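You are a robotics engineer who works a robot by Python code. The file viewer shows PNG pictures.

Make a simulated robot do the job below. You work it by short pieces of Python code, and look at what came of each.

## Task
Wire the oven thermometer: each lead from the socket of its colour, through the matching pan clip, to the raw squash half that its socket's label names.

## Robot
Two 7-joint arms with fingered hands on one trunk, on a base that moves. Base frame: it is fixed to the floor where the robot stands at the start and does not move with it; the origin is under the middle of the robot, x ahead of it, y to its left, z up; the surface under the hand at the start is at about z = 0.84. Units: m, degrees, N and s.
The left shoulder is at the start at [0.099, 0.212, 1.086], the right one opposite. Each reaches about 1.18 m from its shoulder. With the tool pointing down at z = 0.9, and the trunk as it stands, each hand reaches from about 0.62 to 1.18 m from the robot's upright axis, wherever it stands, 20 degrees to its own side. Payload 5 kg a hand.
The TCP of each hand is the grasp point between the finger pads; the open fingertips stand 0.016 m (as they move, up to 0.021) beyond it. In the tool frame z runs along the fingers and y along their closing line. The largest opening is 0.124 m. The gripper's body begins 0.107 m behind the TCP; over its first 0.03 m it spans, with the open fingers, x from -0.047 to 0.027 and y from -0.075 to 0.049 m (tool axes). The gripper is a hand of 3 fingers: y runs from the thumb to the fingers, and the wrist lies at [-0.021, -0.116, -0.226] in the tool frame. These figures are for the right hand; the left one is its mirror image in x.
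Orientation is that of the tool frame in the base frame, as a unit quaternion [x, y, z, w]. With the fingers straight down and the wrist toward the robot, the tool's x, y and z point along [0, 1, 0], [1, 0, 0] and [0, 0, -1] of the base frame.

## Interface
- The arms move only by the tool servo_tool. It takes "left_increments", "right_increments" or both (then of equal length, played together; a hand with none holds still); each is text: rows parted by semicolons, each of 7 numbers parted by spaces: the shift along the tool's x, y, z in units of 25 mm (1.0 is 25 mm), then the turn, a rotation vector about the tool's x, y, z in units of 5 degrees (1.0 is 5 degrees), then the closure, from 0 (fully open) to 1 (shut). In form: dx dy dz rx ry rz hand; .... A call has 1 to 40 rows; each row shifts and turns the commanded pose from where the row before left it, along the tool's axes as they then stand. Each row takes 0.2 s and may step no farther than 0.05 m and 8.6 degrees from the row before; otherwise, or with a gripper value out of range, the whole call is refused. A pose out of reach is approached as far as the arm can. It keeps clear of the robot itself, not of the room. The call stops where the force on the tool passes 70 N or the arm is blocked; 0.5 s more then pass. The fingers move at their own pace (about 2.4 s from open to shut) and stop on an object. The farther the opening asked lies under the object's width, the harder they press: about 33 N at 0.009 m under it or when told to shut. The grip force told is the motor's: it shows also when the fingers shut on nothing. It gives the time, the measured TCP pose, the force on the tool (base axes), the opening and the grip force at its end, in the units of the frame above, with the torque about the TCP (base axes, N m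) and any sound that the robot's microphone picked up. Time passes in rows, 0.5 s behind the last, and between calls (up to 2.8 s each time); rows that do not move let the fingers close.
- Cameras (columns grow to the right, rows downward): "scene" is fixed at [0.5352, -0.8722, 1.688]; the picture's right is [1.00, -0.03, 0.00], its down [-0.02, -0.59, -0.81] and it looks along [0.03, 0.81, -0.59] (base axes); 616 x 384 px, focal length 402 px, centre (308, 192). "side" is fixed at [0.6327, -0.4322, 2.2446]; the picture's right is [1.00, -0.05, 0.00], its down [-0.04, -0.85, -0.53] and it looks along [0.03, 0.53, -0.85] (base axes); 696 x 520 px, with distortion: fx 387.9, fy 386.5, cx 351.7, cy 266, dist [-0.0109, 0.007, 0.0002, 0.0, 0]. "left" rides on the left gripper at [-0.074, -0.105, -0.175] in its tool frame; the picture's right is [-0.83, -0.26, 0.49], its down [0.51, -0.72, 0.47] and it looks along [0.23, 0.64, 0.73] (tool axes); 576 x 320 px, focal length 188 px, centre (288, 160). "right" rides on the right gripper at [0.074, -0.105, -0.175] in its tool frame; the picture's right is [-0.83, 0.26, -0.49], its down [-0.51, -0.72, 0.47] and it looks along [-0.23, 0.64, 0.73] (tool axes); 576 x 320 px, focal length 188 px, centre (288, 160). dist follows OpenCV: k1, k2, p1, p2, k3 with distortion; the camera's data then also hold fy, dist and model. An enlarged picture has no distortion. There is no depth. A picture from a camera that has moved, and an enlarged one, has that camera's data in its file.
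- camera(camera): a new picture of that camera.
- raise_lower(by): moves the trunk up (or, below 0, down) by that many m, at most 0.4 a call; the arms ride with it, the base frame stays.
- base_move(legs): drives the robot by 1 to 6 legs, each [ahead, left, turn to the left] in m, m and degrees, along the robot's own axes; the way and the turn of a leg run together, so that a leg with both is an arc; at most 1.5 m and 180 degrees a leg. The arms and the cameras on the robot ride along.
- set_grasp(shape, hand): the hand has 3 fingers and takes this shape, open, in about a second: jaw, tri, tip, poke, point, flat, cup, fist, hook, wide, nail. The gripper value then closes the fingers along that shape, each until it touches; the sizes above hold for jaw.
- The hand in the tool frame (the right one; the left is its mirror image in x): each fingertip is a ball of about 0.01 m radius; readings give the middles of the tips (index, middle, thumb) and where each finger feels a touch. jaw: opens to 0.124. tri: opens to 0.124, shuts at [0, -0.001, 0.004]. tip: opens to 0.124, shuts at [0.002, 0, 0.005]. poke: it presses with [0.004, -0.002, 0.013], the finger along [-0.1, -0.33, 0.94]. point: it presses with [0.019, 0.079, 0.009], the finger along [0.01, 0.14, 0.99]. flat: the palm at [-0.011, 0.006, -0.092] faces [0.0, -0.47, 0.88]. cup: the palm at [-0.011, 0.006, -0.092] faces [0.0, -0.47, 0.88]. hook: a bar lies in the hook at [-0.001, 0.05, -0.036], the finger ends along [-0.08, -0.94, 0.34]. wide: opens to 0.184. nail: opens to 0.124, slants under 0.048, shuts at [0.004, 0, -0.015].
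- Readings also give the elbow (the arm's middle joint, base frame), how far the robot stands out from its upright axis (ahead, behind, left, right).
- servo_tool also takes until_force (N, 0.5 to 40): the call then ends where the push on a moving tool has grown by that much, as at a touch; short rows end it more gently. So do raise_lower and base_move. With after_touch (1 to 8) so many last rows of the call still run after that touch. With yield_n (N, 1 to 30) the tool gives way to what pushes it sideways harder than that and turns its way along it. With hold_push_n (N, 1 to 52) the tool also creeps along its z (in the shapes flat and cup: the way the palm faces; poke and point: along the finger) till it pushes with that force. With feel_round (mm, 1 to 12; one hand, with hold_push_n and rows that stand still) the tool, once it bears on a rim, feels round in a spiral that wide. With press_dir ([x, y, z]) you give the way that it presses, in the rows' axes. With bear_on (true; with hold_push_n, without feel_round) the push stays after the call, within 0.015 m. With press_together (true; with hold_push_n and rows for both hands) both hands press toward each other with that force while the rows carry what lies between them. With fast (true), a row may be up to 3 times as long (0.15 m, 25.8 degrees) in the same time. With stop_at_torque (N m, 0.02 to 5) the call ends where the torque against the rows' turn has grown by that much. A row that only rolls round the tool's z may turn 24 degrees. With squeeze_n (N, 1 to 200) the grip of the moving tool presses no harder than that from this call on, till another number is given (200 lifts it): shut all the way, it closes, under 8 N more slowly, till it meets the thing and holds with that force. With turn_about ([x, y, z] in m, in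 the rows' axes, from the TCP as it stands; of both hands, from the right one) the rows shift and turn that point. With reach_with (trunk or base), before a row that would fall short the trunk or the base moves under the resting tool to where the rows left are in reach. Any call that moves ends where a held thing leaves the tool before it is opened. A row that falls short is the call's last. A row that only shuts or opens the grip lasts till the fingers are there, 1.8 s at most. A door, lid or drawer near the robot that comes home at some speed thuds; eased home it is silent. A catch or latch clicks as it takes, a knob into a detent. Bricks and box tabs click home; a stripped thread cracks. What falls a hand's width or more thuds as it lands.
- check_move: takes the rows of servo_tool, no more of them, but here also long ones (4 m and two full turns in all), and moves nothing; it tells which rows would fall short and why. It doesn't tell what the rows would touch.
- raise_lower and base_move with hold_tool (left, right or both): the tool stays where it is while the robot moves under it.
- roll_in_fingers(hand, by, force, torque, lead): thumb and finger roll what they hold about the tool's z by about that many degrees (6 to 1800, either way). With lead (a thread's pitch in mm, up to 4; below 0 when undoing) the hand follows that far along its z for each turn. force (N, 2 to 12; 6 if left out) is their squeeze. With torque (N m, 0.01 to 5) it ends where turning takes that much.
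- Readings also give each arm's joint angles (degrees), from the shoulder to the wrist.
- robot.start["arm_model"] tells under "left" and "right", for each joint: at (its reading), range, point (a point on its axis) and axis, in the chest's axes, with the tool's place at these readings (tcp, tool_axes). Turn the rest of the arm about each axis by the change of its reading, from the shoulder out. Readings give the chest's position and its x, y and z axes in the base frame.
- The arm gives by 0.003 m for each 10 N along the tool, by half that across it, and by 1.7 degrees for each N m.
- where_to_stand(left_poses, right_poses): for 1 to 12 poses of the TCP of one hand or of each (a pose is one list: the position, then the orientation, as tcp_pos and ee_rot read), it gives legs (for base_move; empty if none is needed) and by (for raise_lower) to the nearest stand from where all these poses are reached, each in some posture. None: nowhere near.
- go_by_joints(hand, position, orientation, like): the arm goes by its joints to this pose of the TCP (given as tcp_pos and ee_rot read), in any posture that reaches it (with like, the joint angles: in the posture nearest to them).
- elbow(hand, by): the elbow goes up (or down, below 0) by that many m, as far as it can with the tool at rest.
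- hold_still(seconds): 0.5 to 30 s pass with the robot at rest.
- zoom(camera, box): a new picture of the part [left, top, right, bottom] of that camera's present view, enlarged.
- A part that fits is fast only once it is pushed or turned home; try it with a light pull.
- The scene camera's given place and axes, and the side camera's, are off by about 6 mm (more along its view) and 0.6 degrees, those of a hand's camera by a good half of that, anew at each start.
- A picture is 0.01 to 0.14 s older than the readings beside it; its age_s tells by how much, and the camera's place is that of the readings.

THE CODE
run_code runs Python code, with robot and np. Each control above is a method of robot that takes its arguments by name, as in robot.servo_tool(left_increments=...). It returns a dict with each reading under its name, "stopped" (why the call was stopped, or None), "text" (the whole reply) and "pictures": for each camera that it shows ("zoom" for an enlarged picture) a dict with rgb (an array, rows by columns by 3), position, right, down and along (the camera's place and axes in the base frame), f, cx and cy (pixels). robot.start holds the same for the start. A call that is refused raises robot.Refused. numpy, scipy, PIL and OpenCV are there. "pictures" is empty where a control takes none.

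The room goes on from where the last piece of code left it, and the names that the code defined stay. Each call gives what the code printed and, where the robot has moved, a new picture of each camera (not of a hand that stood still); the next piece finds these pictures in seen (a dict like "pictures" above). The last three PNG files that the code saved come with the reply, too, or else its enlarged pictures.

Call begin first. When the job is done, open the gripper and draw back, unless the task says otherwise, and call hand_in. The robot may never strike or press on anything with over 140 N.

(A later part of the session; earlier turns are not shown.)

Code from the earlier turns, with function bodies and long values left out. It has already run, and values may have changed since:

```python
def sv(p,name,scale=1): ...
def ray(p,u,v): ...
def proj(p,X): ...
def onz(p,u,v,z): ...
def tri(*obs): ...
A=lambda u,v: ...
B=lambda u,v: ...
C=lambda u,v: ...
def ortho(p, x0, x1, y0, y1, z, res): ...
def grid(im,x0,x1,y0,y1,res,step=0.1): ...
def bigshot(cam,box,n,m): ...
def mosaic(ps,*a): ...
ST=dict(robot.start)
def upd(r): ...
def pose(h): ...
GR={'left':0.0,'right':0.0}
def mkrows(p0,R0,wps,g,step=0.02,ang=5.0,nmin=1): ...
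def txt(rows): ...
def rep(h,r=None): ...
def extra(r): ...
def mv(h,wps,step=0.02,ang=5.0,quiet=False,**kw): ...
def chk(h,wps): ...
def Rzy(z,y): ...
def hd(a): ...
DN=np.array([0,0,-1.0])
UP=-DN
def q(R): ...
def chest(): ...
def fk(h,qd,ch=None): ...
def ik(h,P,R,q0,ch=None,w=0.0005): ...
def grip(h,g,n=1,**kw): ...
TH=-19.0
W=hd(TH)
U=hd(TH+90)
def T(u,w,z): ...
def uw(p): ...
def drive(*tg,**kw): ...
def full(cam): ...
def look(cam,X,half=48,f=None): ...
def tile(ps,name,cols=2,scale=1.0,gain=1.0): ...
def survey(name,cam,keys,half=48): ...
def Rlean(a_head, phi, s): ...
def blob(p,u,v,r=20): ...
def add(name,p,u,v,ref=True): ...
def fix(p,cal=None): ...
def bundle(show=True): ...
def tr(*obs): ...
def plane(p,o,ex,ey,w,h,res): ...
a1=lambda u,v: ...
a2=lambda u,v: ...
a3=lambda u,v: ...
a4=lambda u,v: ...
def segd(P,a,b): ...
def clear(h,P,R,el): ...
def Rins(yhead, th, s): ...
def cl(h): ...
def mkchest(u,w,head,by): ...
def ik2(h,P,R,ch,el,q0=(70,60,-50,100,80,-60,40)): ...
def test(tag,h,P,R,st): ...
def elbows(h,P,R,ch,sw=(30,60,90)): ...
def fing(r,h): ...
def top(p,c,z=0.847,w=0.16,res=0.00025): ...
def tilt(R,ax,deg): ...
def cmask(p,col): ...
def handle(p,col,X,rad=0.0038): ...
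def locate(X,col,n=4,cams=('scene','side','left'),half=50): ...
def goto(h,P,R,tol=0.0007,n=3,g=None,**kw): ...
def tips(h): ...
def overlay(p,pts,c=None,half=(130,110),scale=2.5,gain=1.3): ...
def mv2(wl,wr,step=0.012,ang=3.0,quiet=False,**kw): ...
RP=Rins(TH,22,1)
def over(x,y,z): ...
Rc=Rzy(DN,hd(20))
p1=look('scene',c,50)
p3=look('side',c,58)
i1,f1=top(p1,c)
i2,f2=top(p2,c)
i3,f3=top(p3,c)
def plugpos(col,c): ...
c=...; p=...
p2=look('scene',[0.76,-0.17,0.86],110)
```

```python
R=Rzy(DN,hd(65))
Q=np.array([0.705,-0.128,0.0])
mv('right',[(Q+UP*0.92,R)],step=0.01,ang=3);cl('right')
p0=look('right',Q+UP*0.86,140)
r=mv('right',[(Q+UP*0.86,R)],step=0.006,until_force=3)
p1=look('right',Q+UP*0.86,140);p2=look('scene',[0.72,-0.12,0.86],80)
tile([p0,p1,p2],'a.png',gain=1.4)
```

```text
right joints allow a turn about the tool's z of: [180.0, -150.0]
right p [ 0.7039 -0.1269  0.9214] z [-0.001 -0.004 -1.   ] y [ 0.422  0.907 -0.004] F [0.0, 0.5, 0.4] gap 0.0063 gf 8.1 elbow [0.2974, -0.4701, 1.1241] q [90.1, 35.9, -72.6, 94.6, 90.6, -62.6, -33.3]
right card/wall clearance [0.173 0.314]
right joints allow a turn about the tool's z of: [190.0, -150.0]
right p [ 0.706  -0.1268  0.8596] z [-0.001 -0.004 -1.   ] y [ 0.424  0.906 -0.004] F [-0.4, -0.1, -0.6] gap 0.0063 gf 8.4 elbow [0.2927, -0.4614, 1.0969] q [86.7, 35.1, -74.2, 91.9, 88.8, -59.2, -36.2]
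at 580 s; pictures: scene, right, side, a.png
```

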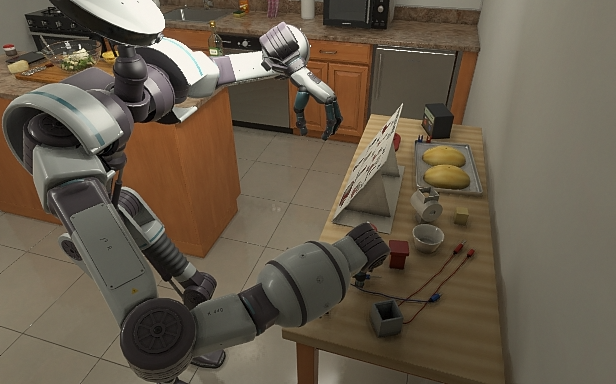

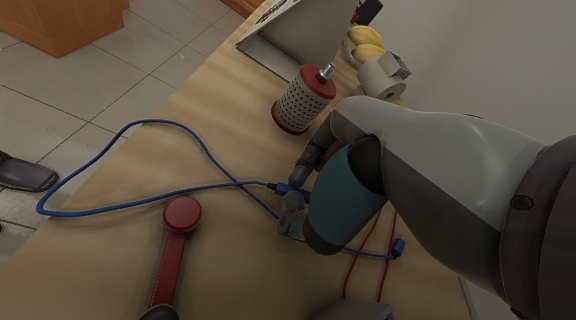

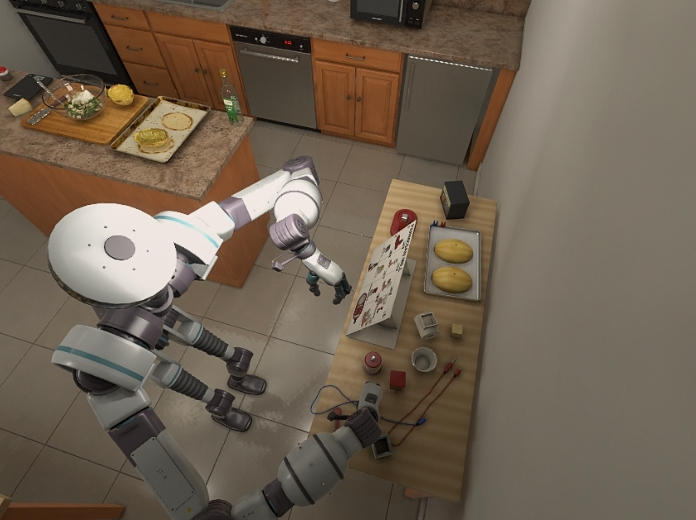

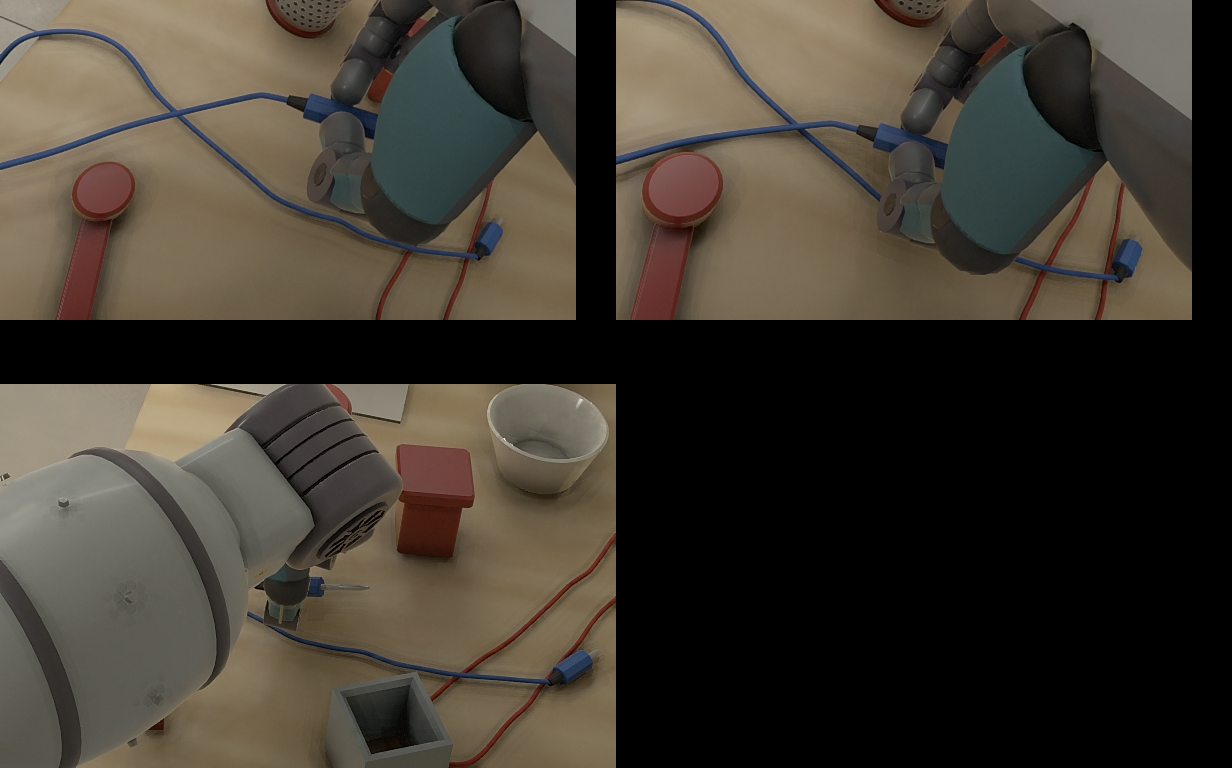

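```python
r=mv('right',[(Q+UP*0.834,R)],step=0.002,until_force=2)
p0=look('right',Q+UP*0.85,50)
grip('right',0.82,3)
P,_=pose('right')
mv('right',[(P+UP*0.03,R)],step=0.005,quiet=True)
mv('right',[(P+UP*0.14,R)],step=0.015)
p2=look('scene',[0.72,-0.15,0.86],110)
tile([p0,p2],'a.png',gain=1.4)
```

```text
right joints allow a turn about the tool's z of: [190.0, -150.0] | stopped in row 11 (right hand): the force on the tool changed by as much as was asked; the commanded pose now lies on the row's line, as far along as the tool got
right p [ 0.7045 -0.1279  0.8414] z [-0.004  0.001 -1.   ] y [ 0.418  0.908 -0.001] F [0.3, 0.2, -0.9] gap 0.007 gf 7.4 elbow [0.2901, -0.4591, 1.0876] q [85.2, 34.8, -74.1, 90.6, 88.9, -58.5, -38.2]
STOPPED stopped in row 11 (right hand): the force on the tool changed by as much as was asked; the commanded pose now lies on the row's line, as far along as the tool got
right joints allow a turn about the tool's z of: [180.0, -150.0]
right p [ 0.7066 -0.1288  0.9795] z [ 0.002  0.002 -1.   ] y [0.422 0.907 0.002] F [0.0, 0.2, -0.3] gap 0.0228 gf 0.1 elbow [0.3051, -0.475, 1.1478] q [93.7, 36.4, -70.4, 96.0, 93.1, -66.3, -31.2]
at 588 s; pictures: scene, right, side, a.png
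```

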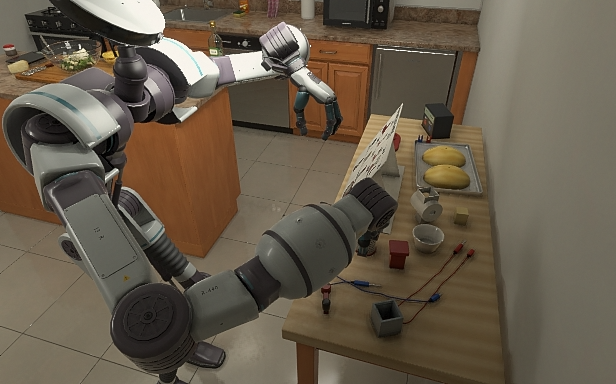

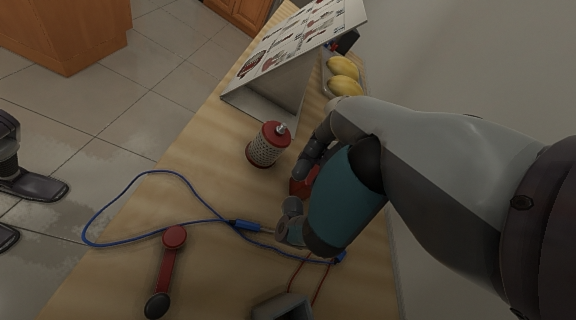

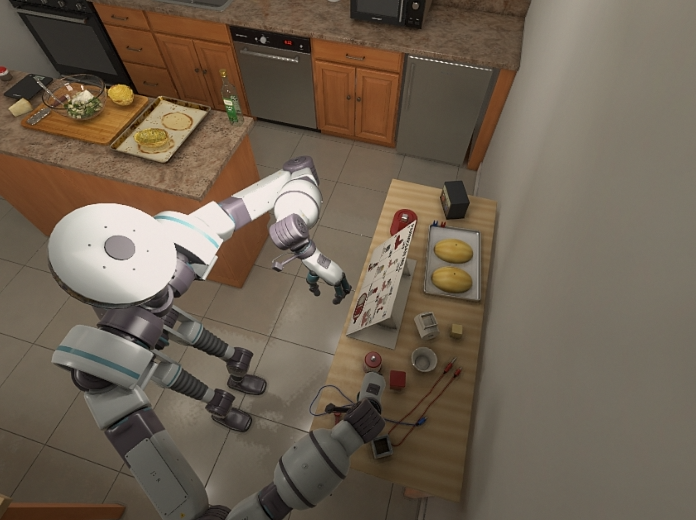

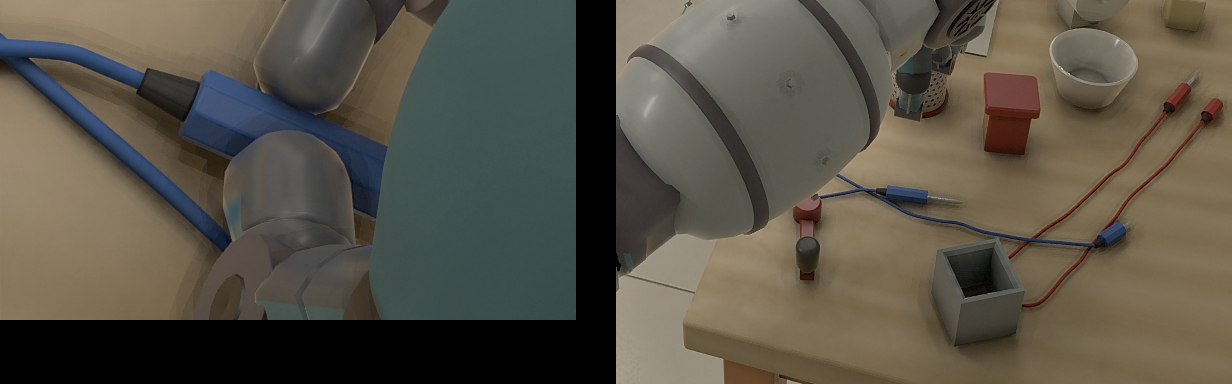

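```python
b=T(0.25,0.14,0)
mv('right',[(T(0.03,0.70,1.08),Rzy(DN,hd(10)))],quiet=True)
mv('left',[(T(0.48,0.56,1.38),Rzy(DN+W*0.3,W))]);
drive((b[0],b[1],-30))
c=np.array([0.889,-0.188,0.847])
R=Rlean(30,0,1)
wp=[(c+UP*0.16,R)]
print(chk('right',wp+[(c-UP*0.012,R)])['text'])
mv('right',wp);cl('right');cl('left')
P,Rr=pose('right')
p1=look('right',c,50);p2=look('scene',c,45);p3=look('left',P+UP*0.05,60);p4=look('scene',P+UP*0.05,70)
i1,f1=top(p1,c);i2,f2=top(p2,c)
tile([i1,i2],'a.png');tile([p3,p4],'b.png',gain=1.4,scale=1.4)
```

```text
left joints allow a turn about the tool's z of: [170.0, -70.0]
left p [0.6863 0.2732 1.3822] z [ 0.268 -0.093 -0.959] y [ 0.906 -0.313  0.284] F [0.0, -0.5, -0.4] gap 0.0428 gf 0.1 elbow [0.4479, 0.6788, 1.2798] q [100.1, 75.4, -29.7, 128.6, 75.9, -94.0, 44.7]
[0.2229, 0.1703, -30.1] None [0.769, 0.26, 0.76, 0.628]
every row is in reach
right fingertips at the last pose, as now bent (base frame): [[0.906, -0.203, 0.849], [0.877, -0.189, 0.891], [0.883, -0.167, 0.85]]
right joints allow a turn about the tool's z of: [80.0, -250.0]
right p [ 0.8919 -0.1868  1.0056] z [ 0.001 -0.002 -1.   ] y [ 0.502 -0.865  0.002] F [-0.7, 0.6, -0.3] gap 0.0228 gf 0.0 elbow [0.4884, -0.3809, 1.1614] q [97.2, 20.7, -76.4, 99.4, 38.8, -107.4, 96.3]
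right card/wall clearance [0.167 0.121]
left card/wall clearance [0.239 0.255]
at 599 s; pictures: scene, right, left, side, a.png, b.png
```

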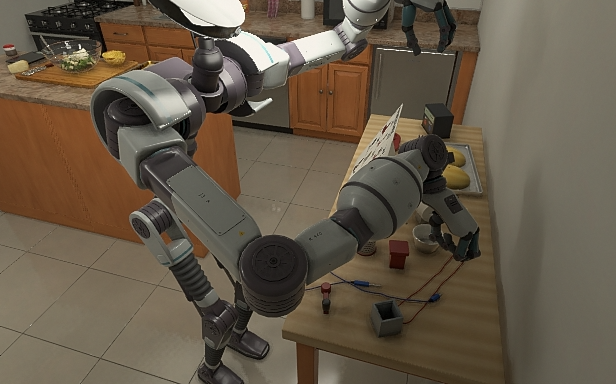

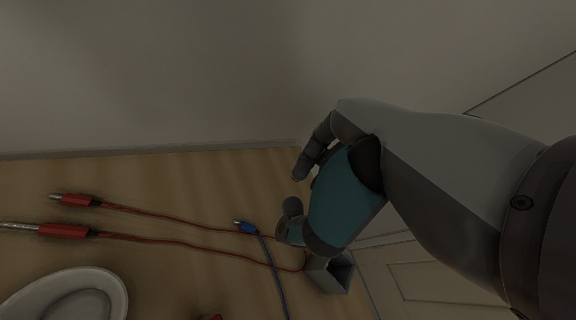

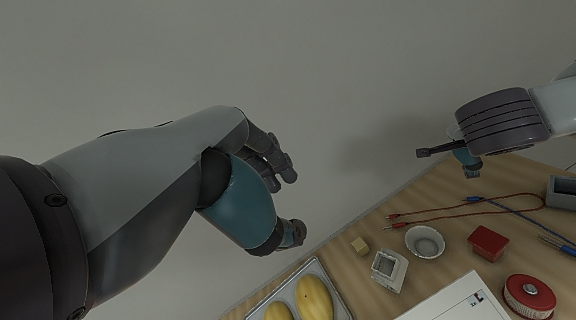

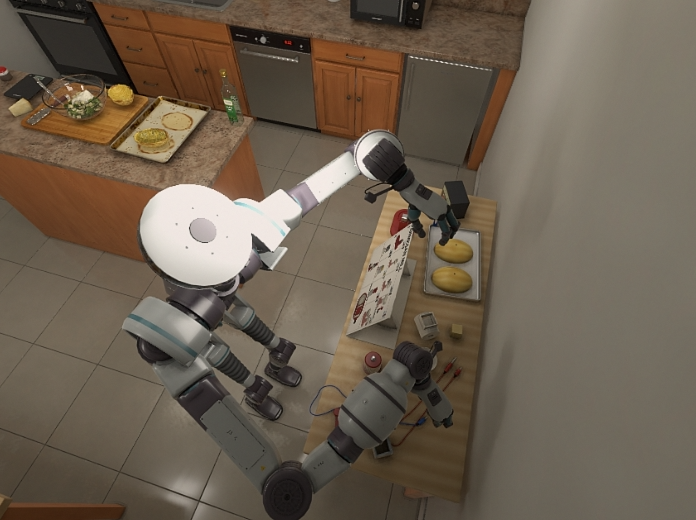

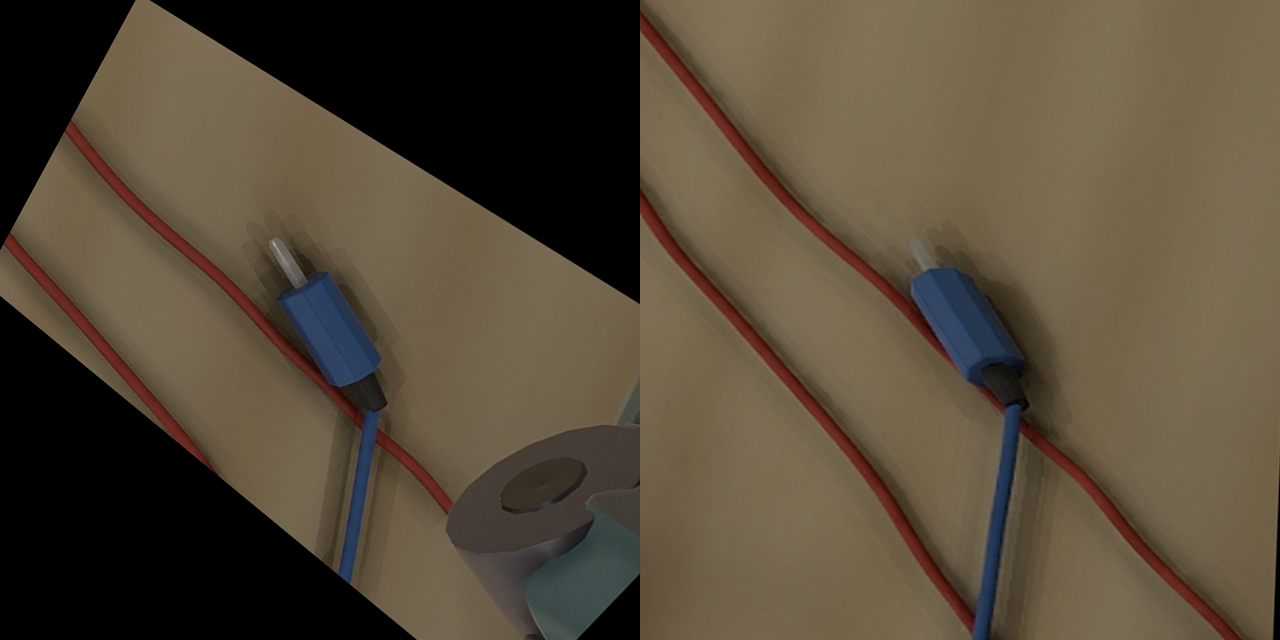

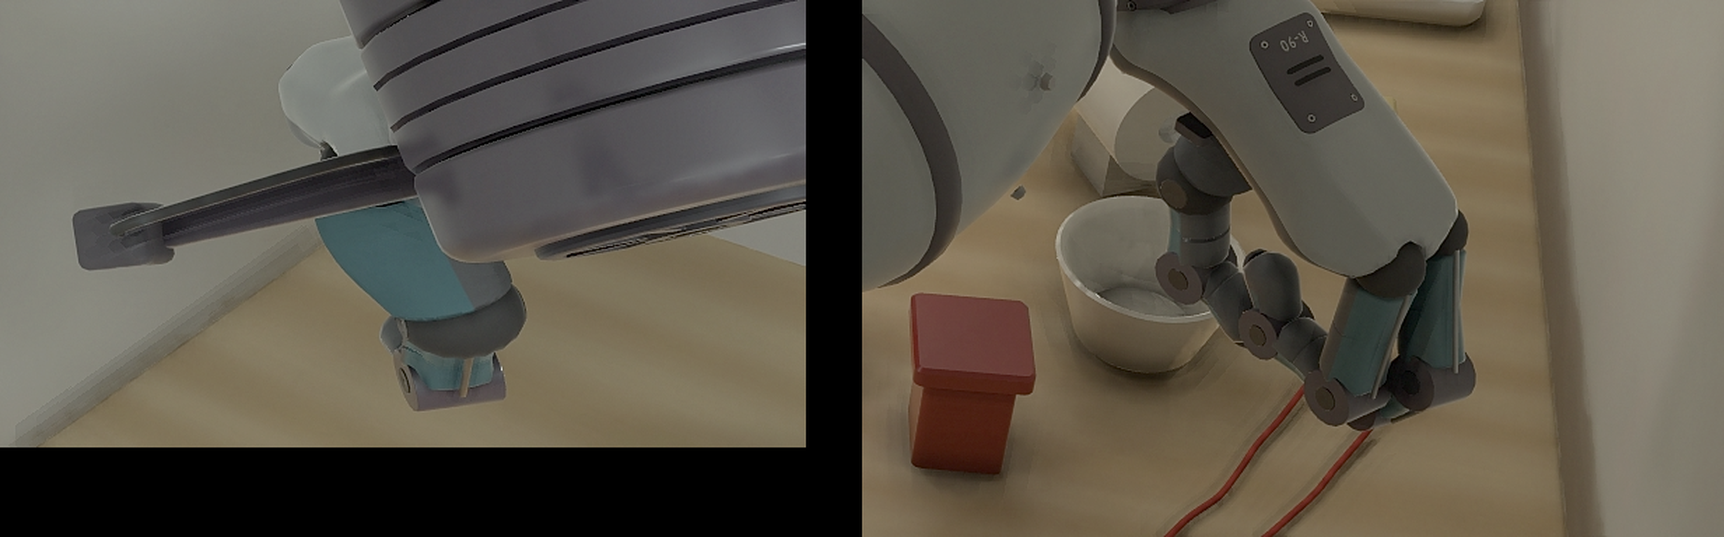

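```python
J=(f1(376,406)+f2(377,404))/2;Tp=(f1(274,239)+f2(273,238))/2;a=(Tp-J)/np.linalg.norm(Tp-J);ah=np.degrees(np.arctan2(a[1],a[0]));print(J,ah,np.linalg.norm(Tp-J))
upd(robot.set_grasp(shape='tip',hand='right'));GR['right']=0
grip('right',0.83,3)
R=Rlean(ah,0,1)
G=J+a*0.021;G[2]=0.8615
mv('right',[(G+UP*0.03,R),(G+UP*0.012,R)],quiet=True)
r=mv('right',[(G,R)],step=0.002,until_force=2)
r=grip('right',0.93,3,squeeze_n=3);fing(r,'right')
P,_=pose('right');rt=hd(ah-90)
r=mv('right',[(P+rt*0.015,R),(P+rt*0.03-UP*0.003,R),(P+rt*0.055-UP*0.003,R)],step=0.004);fing(r,'right')
p2=look('scene',P+rt*0.05,60);p1=look('right',P+rt*0.05,60)
tile([p1,p2],'a.png',gain=1.4)
```

```text
[ 0.8678 -0.2021  0.847 ] 31.741706603991165 0.0489459204122264
right joints allow a turn about the tool's z of: [80.0, -250.0]
right p [ 0.8862 -0.19    0.8606] z [-0.001  0.004 -1.   ] y [ 0.524 -0.852 -0.004] F [0.2, 0.3, 0.2] gap 0.0205 gf 0.1 elbow [0.461, -0.3763, 1.099] q [89.0, 21.7, -82.5, 96.0, 31.1, -97.0, 98.6]
['right_finger_gap: 0.0076', 'right_fingertips: [[0.0027, 0.0135, 0.0061], [-0.0135, -0.0052, -0.0575], [-0.0004, -0.0152, 0.0035]]']
right joints allow a turn about the tool's z of: [100.0, -230.0]
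right p [ 0.9168 -0.2357  0.866 ] z [ 0.008  0.    -1.   ] y [ 0.532 -0.847  0.004] F [-2.4, 3.7, 13.2] gap 0.0069 gf 0.1 elbow [0.4623, -0.3839, 1.1113] q [90.5, 22.2, -81.7, 90.0, 31.9, -91.8, 93.9]
['right_finger_gap: 0.0069', 'right_fingertips: [[0.0027, 0.0135, 0.0061], [-0.0135, -0.0052, -0.0575], [0.0001, -0.0142, 0.0036]]', 'right_touch: [-, -, [-0.0066, -0.0146, 0.0137]]']
at 612 s; pictures: scene, right, side, a.png
```

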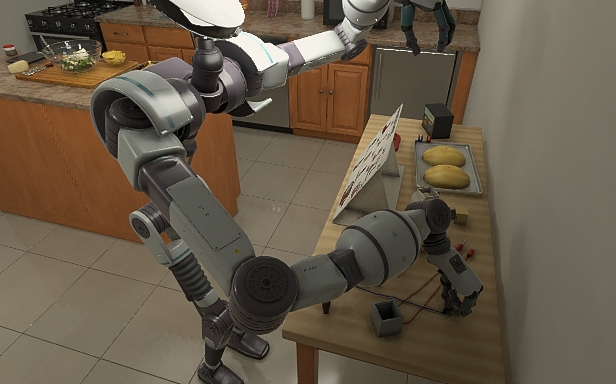

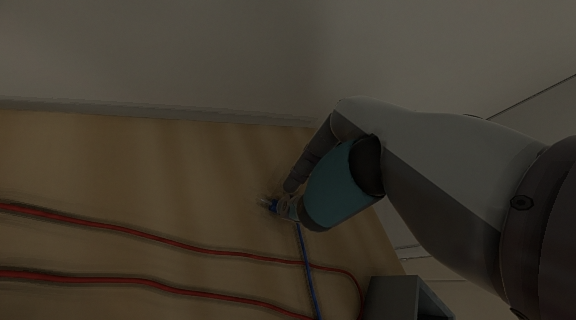

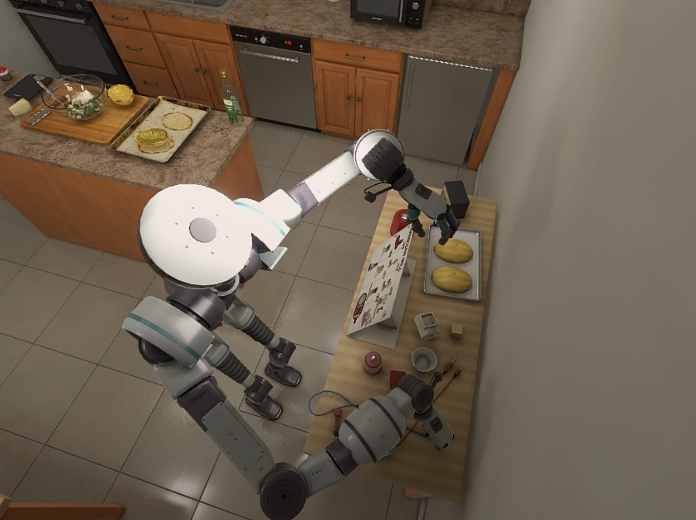

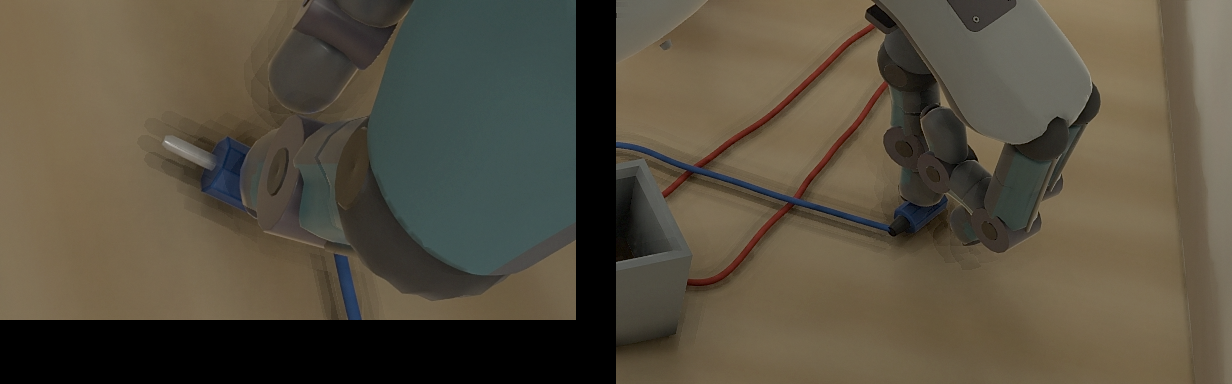

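```python
P,_=pose('right')
mv('right',[(P+UP*0.012,R)],step=0.0015,quiet=True)
mv('right',[(P+UP*0.09-W*0.02,R)],step=0.015,quiet=True)
upd(robot.set_grasp(shape='nail',hand='right'));GR['right']=0
r=grip('right',0.8,3);fing(r,'right')
c=np.array([0.91,-0.225,0.847])
p1=look('right',c,50);p2=look('scene',c,45)
i1,f1=top(p1,c);i2,f2=top(p2,c)
tile([i1,i2],'a.png')
```

```text
['right_finger_gap: 0.0257', 'right_fingertips: [[0.005, 0.022, -0.0144], [-0.0134, -0.0038, -0.0564], [0.0037, -0.0245, -0.017]]']
at 620 s; pictures: scene, right, side, a.png
```

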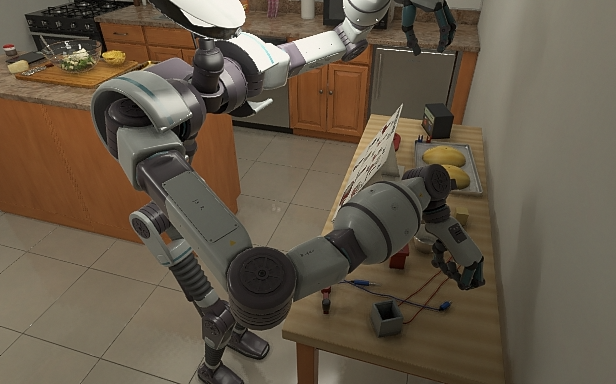

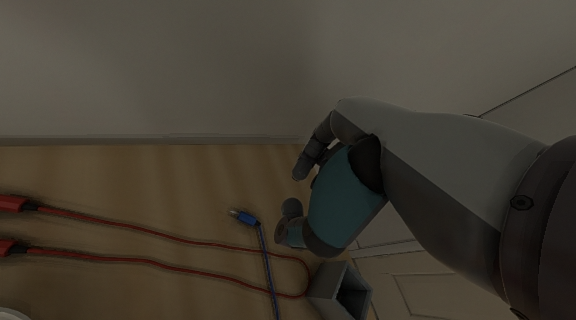

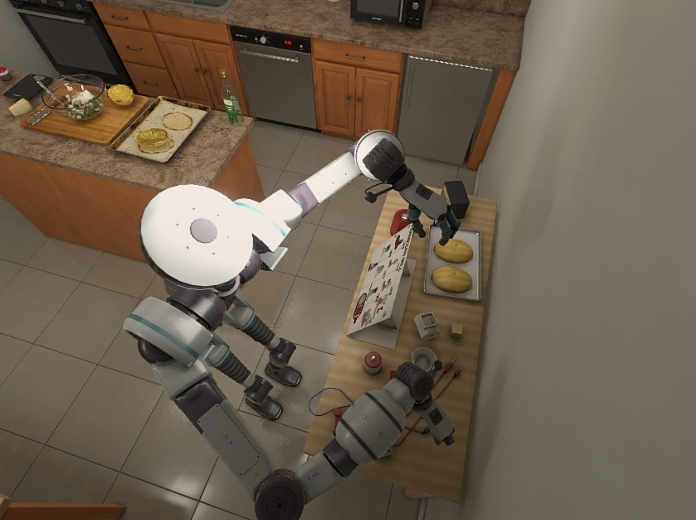

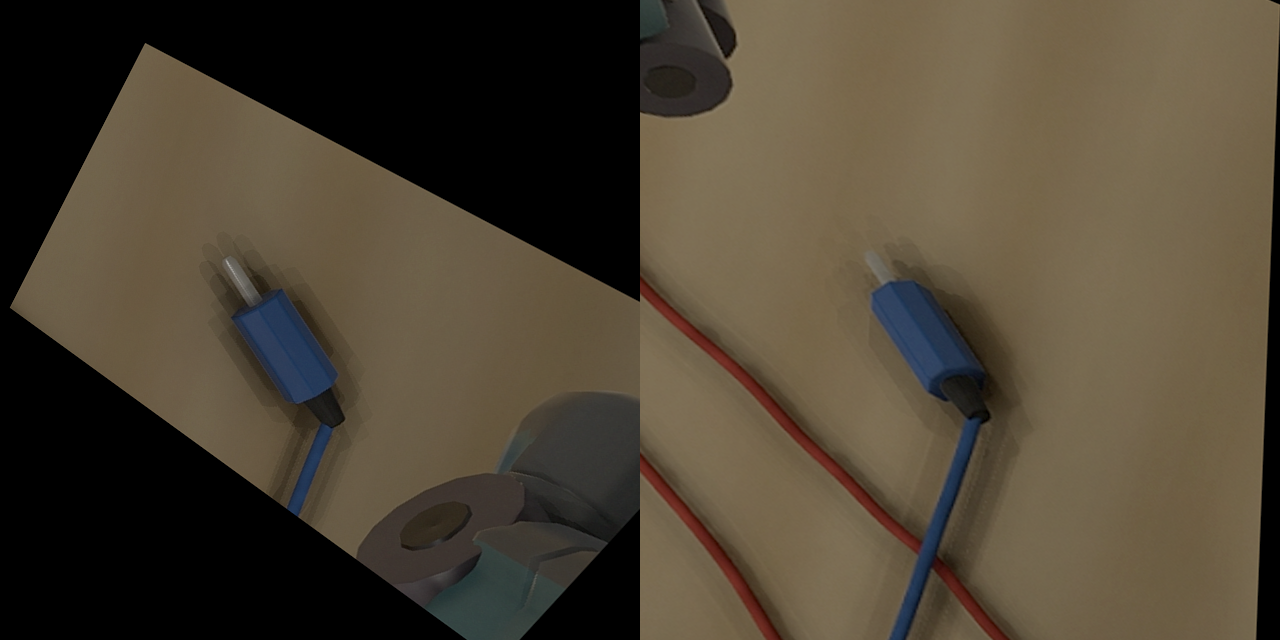

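```python
J=(f1(335,422)+f2(341,416))/2;Tp=(f1(227,257)+f2(229,251))/2;a=(Tp-J)/np.linalg.norm(Tp-J);ah=np.degrees(np.arctan2(a[1],a[0]));print(J,ah,np.linalg.norm(Tp-J))
R=Rlean(ah,6,1)
NP=np.array([0.004,-0.001,-0.012])
G=J+a*0.0195-R@NP
goto('right',G+UP*0.02,R);cl('right')
r=mv('right',[(G-UP*0.008,R)],step=0.0015,until_force=3)
p0=look('right',J+a*0.02,36)
r=grip('right',1.0,6,squeeze_n=8,hold_push_n=3);extra(r);rep('right',r);fing(r,'right')
P,_=pose('right')
p1=look('right',J+a*0.02,36)
r=mv('right',[(P+UP*0.024,R)],step=0.008);fing(r,'right')
P,_=pose('right')
p2=look('right',P+R@NP,36);p3=look('scene',P,45)
tile([p0,p1,p2,p3],'a.png',gain=1.5,scale=1.3)
```

```text
[ 0.8852 -0.2295  0.847 ] 33.69006752597978 0.04957633003762986
right p [ 0.9009 -0.2209  0.8543] z [ 0.09   0.055 -0.994] y [ 0.557 -0.83   0.005] F [0.1, 0.0, 0.1] gap 0.0257 gf 0.1 elbow [0.4301, -0.3995, 1.0939] q [88.0, 25.8, -81.5, 96.1, 29.4, -87.7, 97.8]
right card/wall clearance [0.179 0.102]
right joints allow a turn about the tool's z of: [90.0, -240.0] | stopped in row 17 (right hand): the force on the tool changed by as much as was asked; the commanded pose now lies on the row's line, as far along as the tool got
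right p [ 0.9004 -0.2221  0.8349] z [ 0.082  0.052 -0.995] y [ 0.559 -0.829  0.003] F [0.3, 0.1, 0.5] gap 0.0257 gf 0.1 elbow [0.4318, -0.3959, 1.0859] q [86.7, 25.3, -81.7, 94.6, 28.4, -86.6, 97.5]
STOPPED stopped in row 17 (right hand): the force on the tool changed by as much as was asked; the commanded pose now lies on the row's line, as far along as the tool got
right joints allow a turn about the tool's z of: [90.0, -80.0]
right p [ 0.9    -0.222   0.8333] z [ 0.084  0.053 -0.995] y [ 0.555 -0.832  0.003] F [0.6, 0.2, 3.7] gap 0.009 gf 8.3 elbow [0.4322, -0.3959, 1.0838] q [86.5, 25.4, -81.7, 94.7, 28.2, -86.6, 97.6]
['right_finger_gap: 0.009', 'right_fingertips: [[0.0061, 0.0119, -0.0152], [-0.0127, -0.0045, -0.0694], [0.0033, -0.0169, -0.0166]]', 'right_touch: [[0.005, 0.0072, -0.012], -, [0.0031, -0.0088, -0.014]]']
right joints allow a turn about the tool's z of: [90.0, -240.0]
right p [ 0.8996 -0.2221  0.8564] z [ 0.082  0.06  -0.995] y [ 0.553 -0.833 -0.005] F [0.1, -0.1, -0.2] gap 0.0086 gf 8.3 elbow [0.4334, -0.3973, 1.0911] q [87.3, 25.6, -80.1, 95.8, 29.6, -88.4, 97.0]
['right_finger_gap: 0.0086', 'right_fingertips: [[0.0061, 0.0119, -0.0152], [-0.0138, -0.0031, -0.0711], [0.0033, -0.0169, -0.0166]]', 'right_touch: [[0.0058, 0.0045, -0.0133], -, [0.0032, -0.0096, -0.0142]]']
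at 630 s; pictures: scene, right, side, a.png
```

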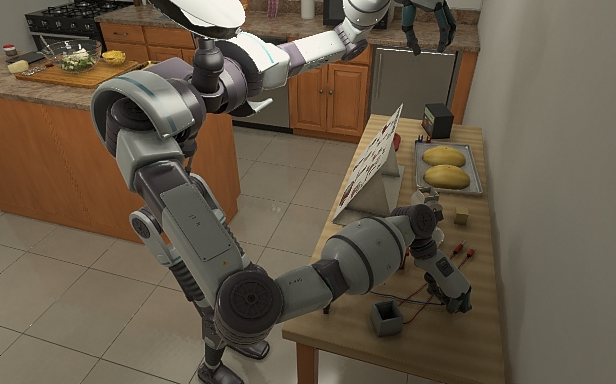

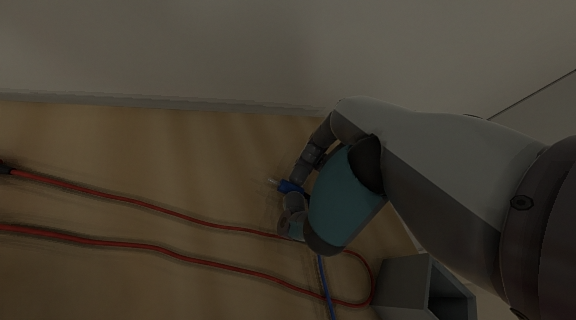

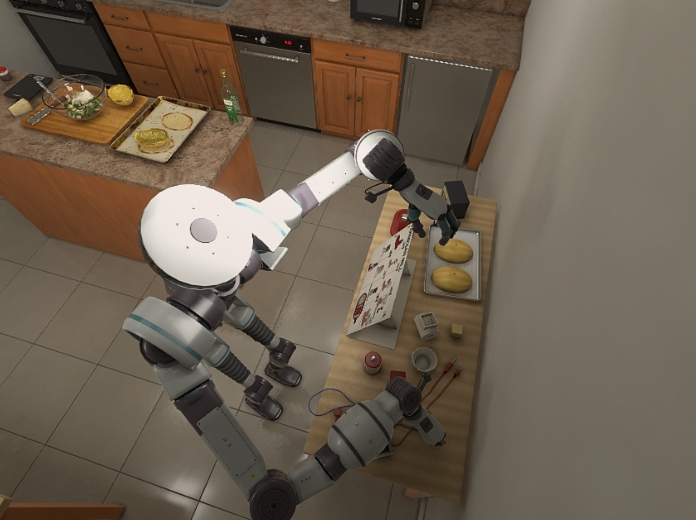

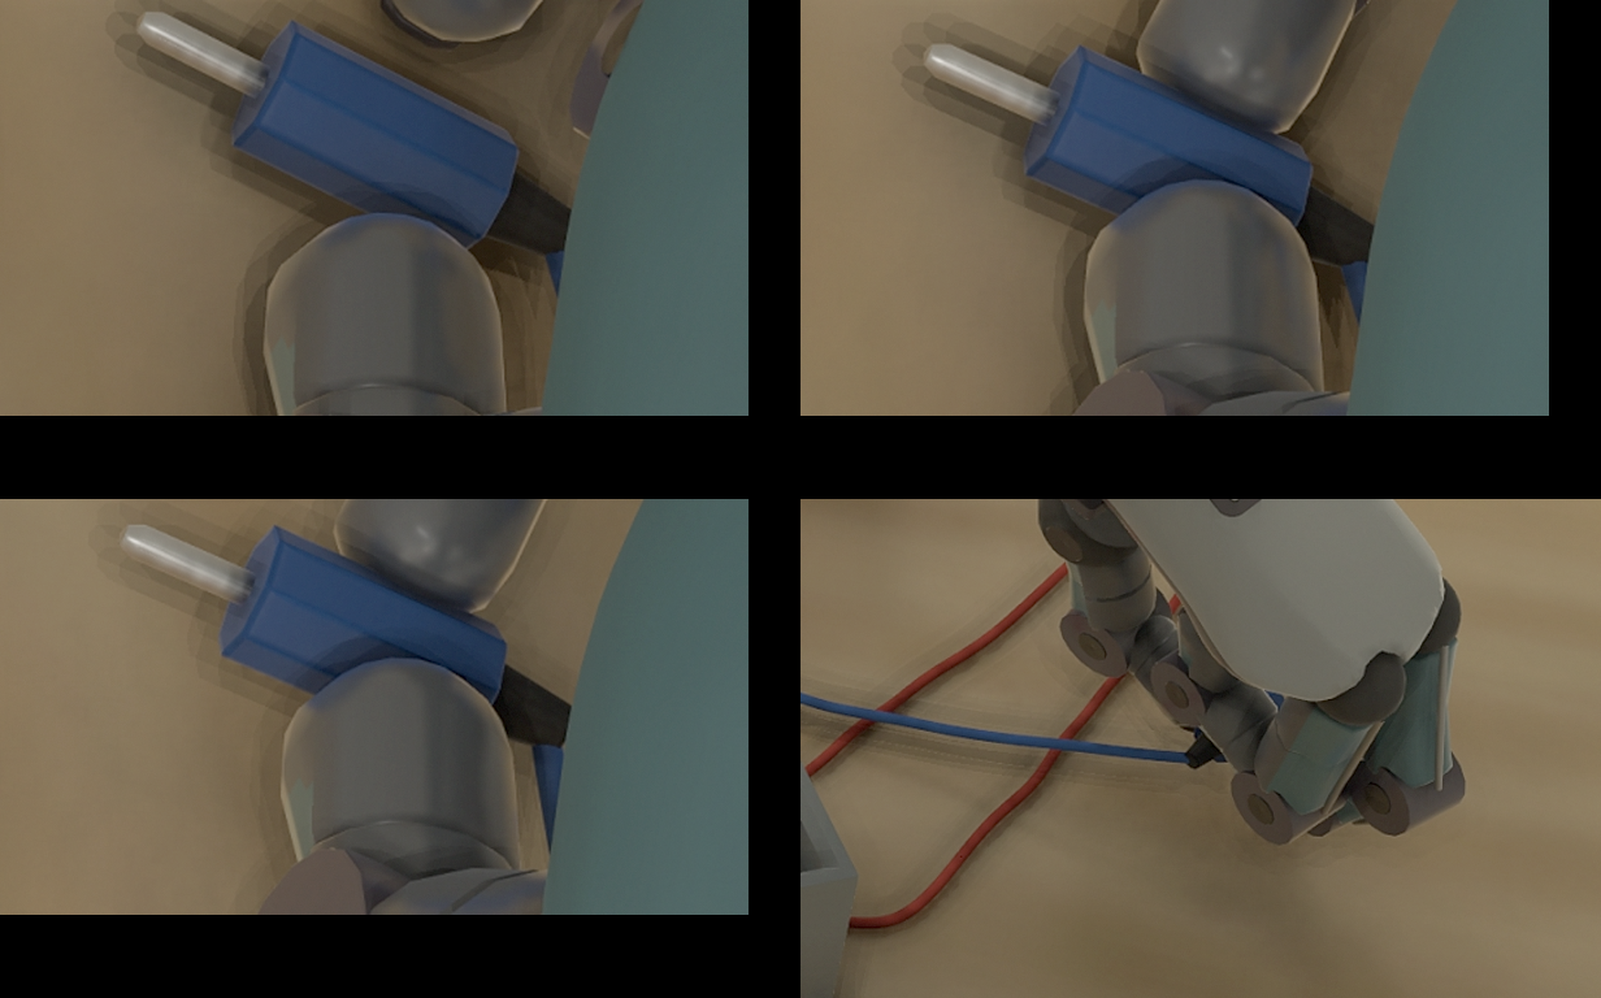

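```python
P,_=pose('right')
RH=Rlean(34,80,1)
wp=[(P+UP*0.1-W*0.02,Rlean(34,20,1)),(np.array([0.80,-0.19,1.15]),Rlean(34,60,1)),(np.array([0.72,-0.17,1.35]),RH)]
wp2=[(np.array([0.68,-0.16,1.55]),RH),(np.array([0.66,-0.17,1.76]),RH)]
print(chk('right',wp+wp2)['text'])
for w_ in wp:
    r=mv('right',[w_],step=0.012,ang=3);c=cl('right')
    if r['stopped'] or c[0]<0.04: break
fing(r,'right')
p2=look('scene',[0.66,-0.12,0.95],130)
tile([p2],'a.png',cols=1,gain=1.3)
```

```text
right hand would fall short: row 3, 4 (row 3: joint 4 at its end (1 is at the shoulder); short by 0.03 m and 3.0 degrees; another posture of the arm reaches the last pose; with reach_with the robot looks for a place from which the rows are in reach)
right fingertips at the last pose, as now bent (base frame): [[0.652, -0.188, 1.768], [0.595, -0.209, 1.758], [0.634, -0.166, 1.765]]
right joints allow a turn about the tool's z of: [80.0, -70.0]
right p [ 0.8812 -0.2148  0.9553] z [ 0.282  0.189 -0.941] y [ 0.561 -0.828  0.001] F [-0.8, -0.5, -0.3] gap 0.0086 gf 7.7 elbow [0.3843, -0.4391, 1.1079] q [88.1, 33.3, -73.9, 109.0, 31.2, -85.1, 102.8]
right card/wall clearance [0.184 0.131]
right joints allow a turn about the tool's z of: [80.0, -360.0]
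right p [ 0.7979 -0.1908  1.1504] z [ 0.722  0.485 -0.494] y [ 0.557 -0.831 -0.002] F [-0.1, 0.9, -0.2] gap 0.0086 gf 7.8 elbow [0.244, -0.484, 1.104] q [78.0, 49.4, -55.5, 133.9, 25.0, -66.8, 125.8]
right card/wall clearance [0.279 0.237]
right hand out of reach, approached as far as the arm can: row 17 (row 17: joint 4 at its end (1 is at the shoulder); short by 0.011 m and 1.0 degrees) | right joints allow a turn about the tool's z of: [60.0, -360.0]
right p [ 0.7305 -0.1741  1.3295] z [ 0.809  0.547 -0.215] y [ 0.561 -0.828  0.002] F [0.3, -0.1, -0.5] gap 0.0076 gf 7.3 elbow [0.2265, -0.5026, 1.1537] q [83.5, 53.4, -43.0, 143.8, 32.2, -67.6, 137.7]
right card/wall clearance [0.357 0.31 ]
['right_finger_gap: 0.0076', 'right_fingertips: [[0.0067, 0.0117, -0.015], [-0.0138, -0.0031, -0.0711], [0.0033, -0.0169, -0.0166]]', 'right_touch: [[0.0049, 0.0037, -0.0134], -, [0.0026, -0.0093, -0.0143]]']
at 641 s; pictures: scene, right, side, a.png
```

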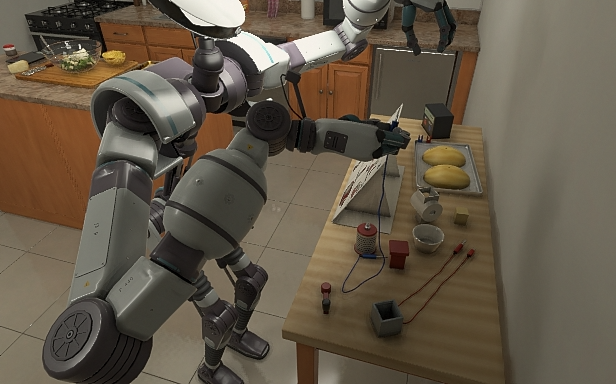

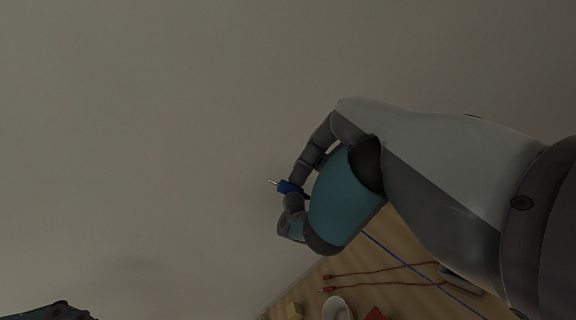

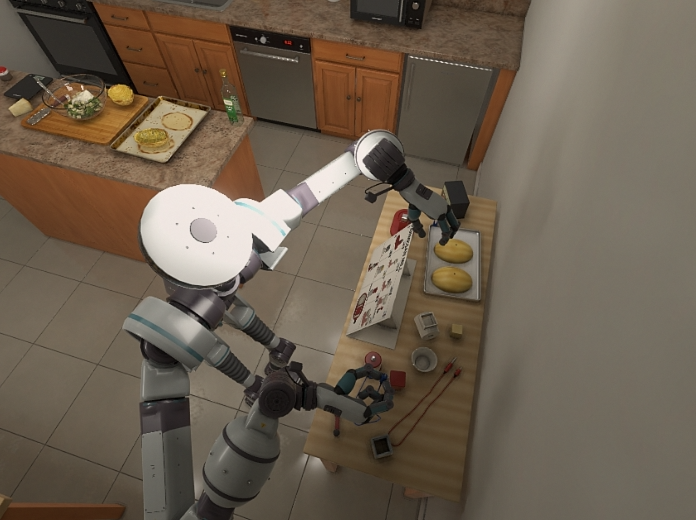

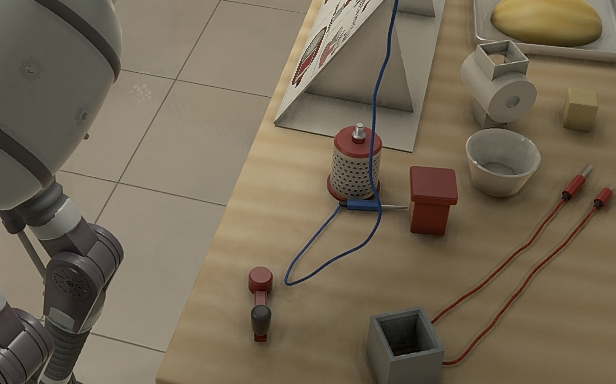

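```python
b=T(0.12,0.0,0);drive((b[0],b[1],TH),hold_tool='right')
wp2=[(np.array([0.70,-0.15,1.50]),RH),(np.array([0.68,-0.15,1.62]),RH),(np.array([0.64,-0.15,1.76]),RH)]
print(chk('right',wp2)['text'])
r=mv('right',wp2[:1],step=0.01,quiet=True)
p1=look('scene',[0.68,-0.1,0.92],90)
r=mv('right',wp2[1:2],step=0.004);fing(r,'right')
p2=look('scene',[0.68,-0.1,0.92],90)
tile([p1,p2],'a.png',gain=1.3)
```

```text
[0.0424, 0.0936, -18.6] None [0.771, 0.26, 0.762, 0.606]
every row is in reach
right fingertips at the last pose, as now bent (base frame): [[0.633, -0.168, 1.769], [0.577, -0.189, 1.76], [0.616, -0.145, 1.766]]
right joints allow a turn about the tool's z of: [50.0, -360.0]
right p [ 0.679  -0.1506  1.623 ] z [ 0.816  0.552 -0.172] y [ 0.56  -0.828 -0.001] F [-0.8, -0.2, -0.6] gap 0.0059 gf 8.3 elbow [0.3524, -0.4795, 1.3254] q [115.0, 32.1, -38.7, 118.2, 42.5, -91.7, 130.5]
['right_finger_gap: 0.0059', 'right_fingertips: [[0.0062, 0.0121, -0.0141], [-0.0138, -0.0031, -0.0711], [0.003, -0.0174, -0.0164]]', 'right_touch: [[0.0052, 0.005, -0.0122], -, [0.0027, -0.0081, -0.0128]]']
at 658 s; pictures: scene, right, left, side, a.png
```

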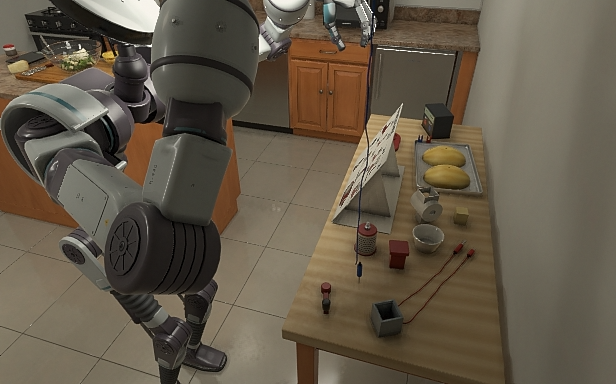

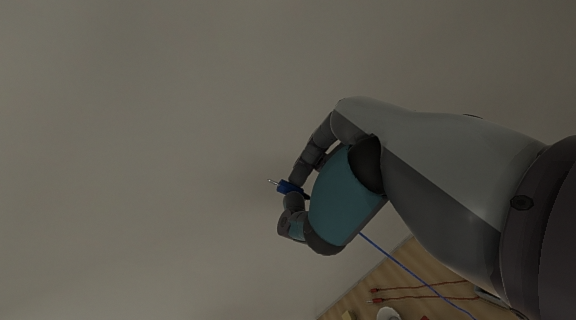

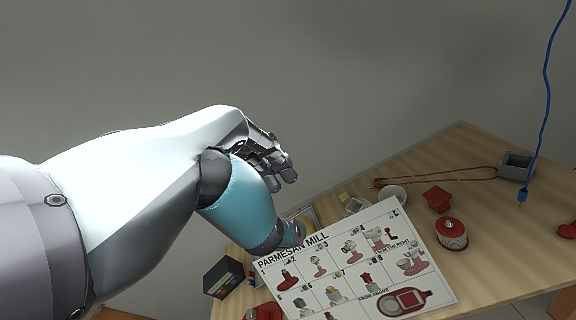

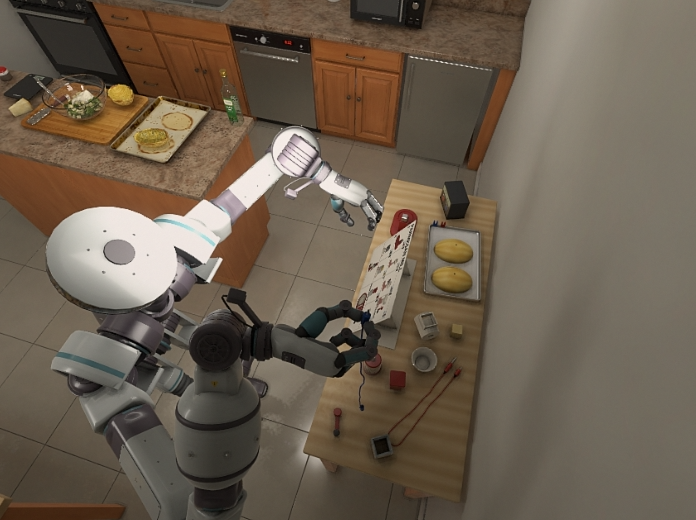

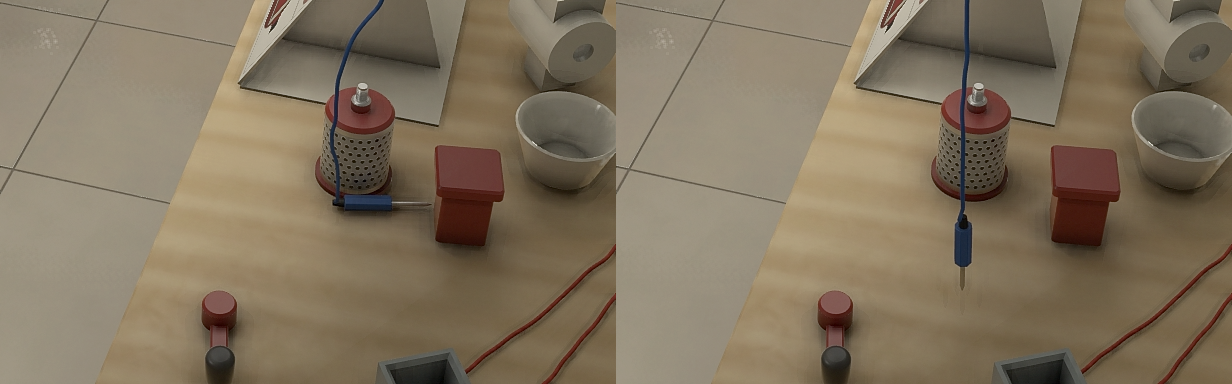

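```python
P,_=pose('right')
r=mv('right',[(np.array([0.625,-0.155,1.77]),RH)],step=0.0062);fing(r,'right')
X=np.array([0.617,-0.158,1.03])
wp=[(T(0.3,0.58,1.25),Rzy(DN,W),0.7),(X+U*0.09,RP,0.7)]
print(chk('left',wp+[(X,RP)])['text'])
mv('left',wp);cl('left')
upd(robot.hold_still(seconds=30));fing(ST,'right');upd(robot.hold_still(seconds=15))
X,ps=locate(X,'b',3)
fing(ST,'right')
tile(ps,'a.png',gain=1.3)
```

```text
right joints allow a turn about the tool's z of: [60.0, -90.0]
right p [ 0.6245 -0.1563  1.7704] z [ 0.816  0.552 -0.172] y [ 0.56  -0.828 -0.001] F [-0.1, -0.3, -0.2] gap 0.006 gf 8.6 elbow [0.3457, -0.4538, 1.436] q [130.6, 28.4, -35.0, 105.7, 50.9, -98.2, 124.9]
['right_finger_gap: 0.006', 'right_fingertips: [[0.0062, 0.0121, -0.0141], [-0.0138, -0.0031, -0.0711], [0.003, -0.0174, -0.0164]]', 'right_touch: [[0.0058, 0.0045, -0.0117], -, [0.003, -0.0081, -0.0124]]']
every row is in reach
left fingertips at the last pose, as now bent (base frame): [[0.641, -0.181, 1.03], [0.648, -0.159, 1.02], [0.585, -0.149, 1.027]]
left joints allow a turn about the tool's z of: [240.0, -90.0]
left p [ 0.6443 -0.0723  1.0295] z [-0.123 -0.352 -0.928] y [ 0.944 -0.331  0.   ] F [-0.9, 0.0, -0.4] gap 0.0369 gf 0.1 elbow [0.569, 0.4935, 1.1224] q [83.2, 48.0, -62.8, 130.1, 45.7, -76.6, 82.0]
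left card/wall clearance [0.121 0.377]
['right_finger_gap: 0.0072', 'right_fingertips: [[0.0061, 0.0118, -0.0154], [-0.0138, -0.0031, -0.0711], [0.0033, -0.0167, -0.0169]]', 'right_touch: [[0.0048, 0.0036, -0.0135], -, [0.0024, -0.0098, -0.0137]]']
(array([ 0.6092, -0.1684,  1.0592]), array([0.9, 0.7, 0.8])) 3 [[303.8, 164.6], [320.0, 273.2], [399.6, 79.5]]
(array([ 0.6092, -0.1684,  1.0592]), array([0.9, 0.8, 0.8])) 3 [[303.8, 164.6], [320.1, 273.3], [399.7, 79.5]]
(array([ 0.6092, -0.1684,  1.0592]), array([0.9, 0.7, 0.8])) 3 [[303.8, 164.6], [320.0, 273.1], [399.6, 79.5]]
['right_finger_gap: 0.0071', 'right_fingertips: [[0.0061, 0.0118, -0.0154], [-0.0138, -0.0031, -0.0711], [0.0033, -0.0167, -0.0169]]', 'right_touch: [[0.0062, 0.0051, -0.0124], -, [0.0043, -0.0087, -0.0135]]']
at 717 s; pictures: scene, right, left, side, a.png
```

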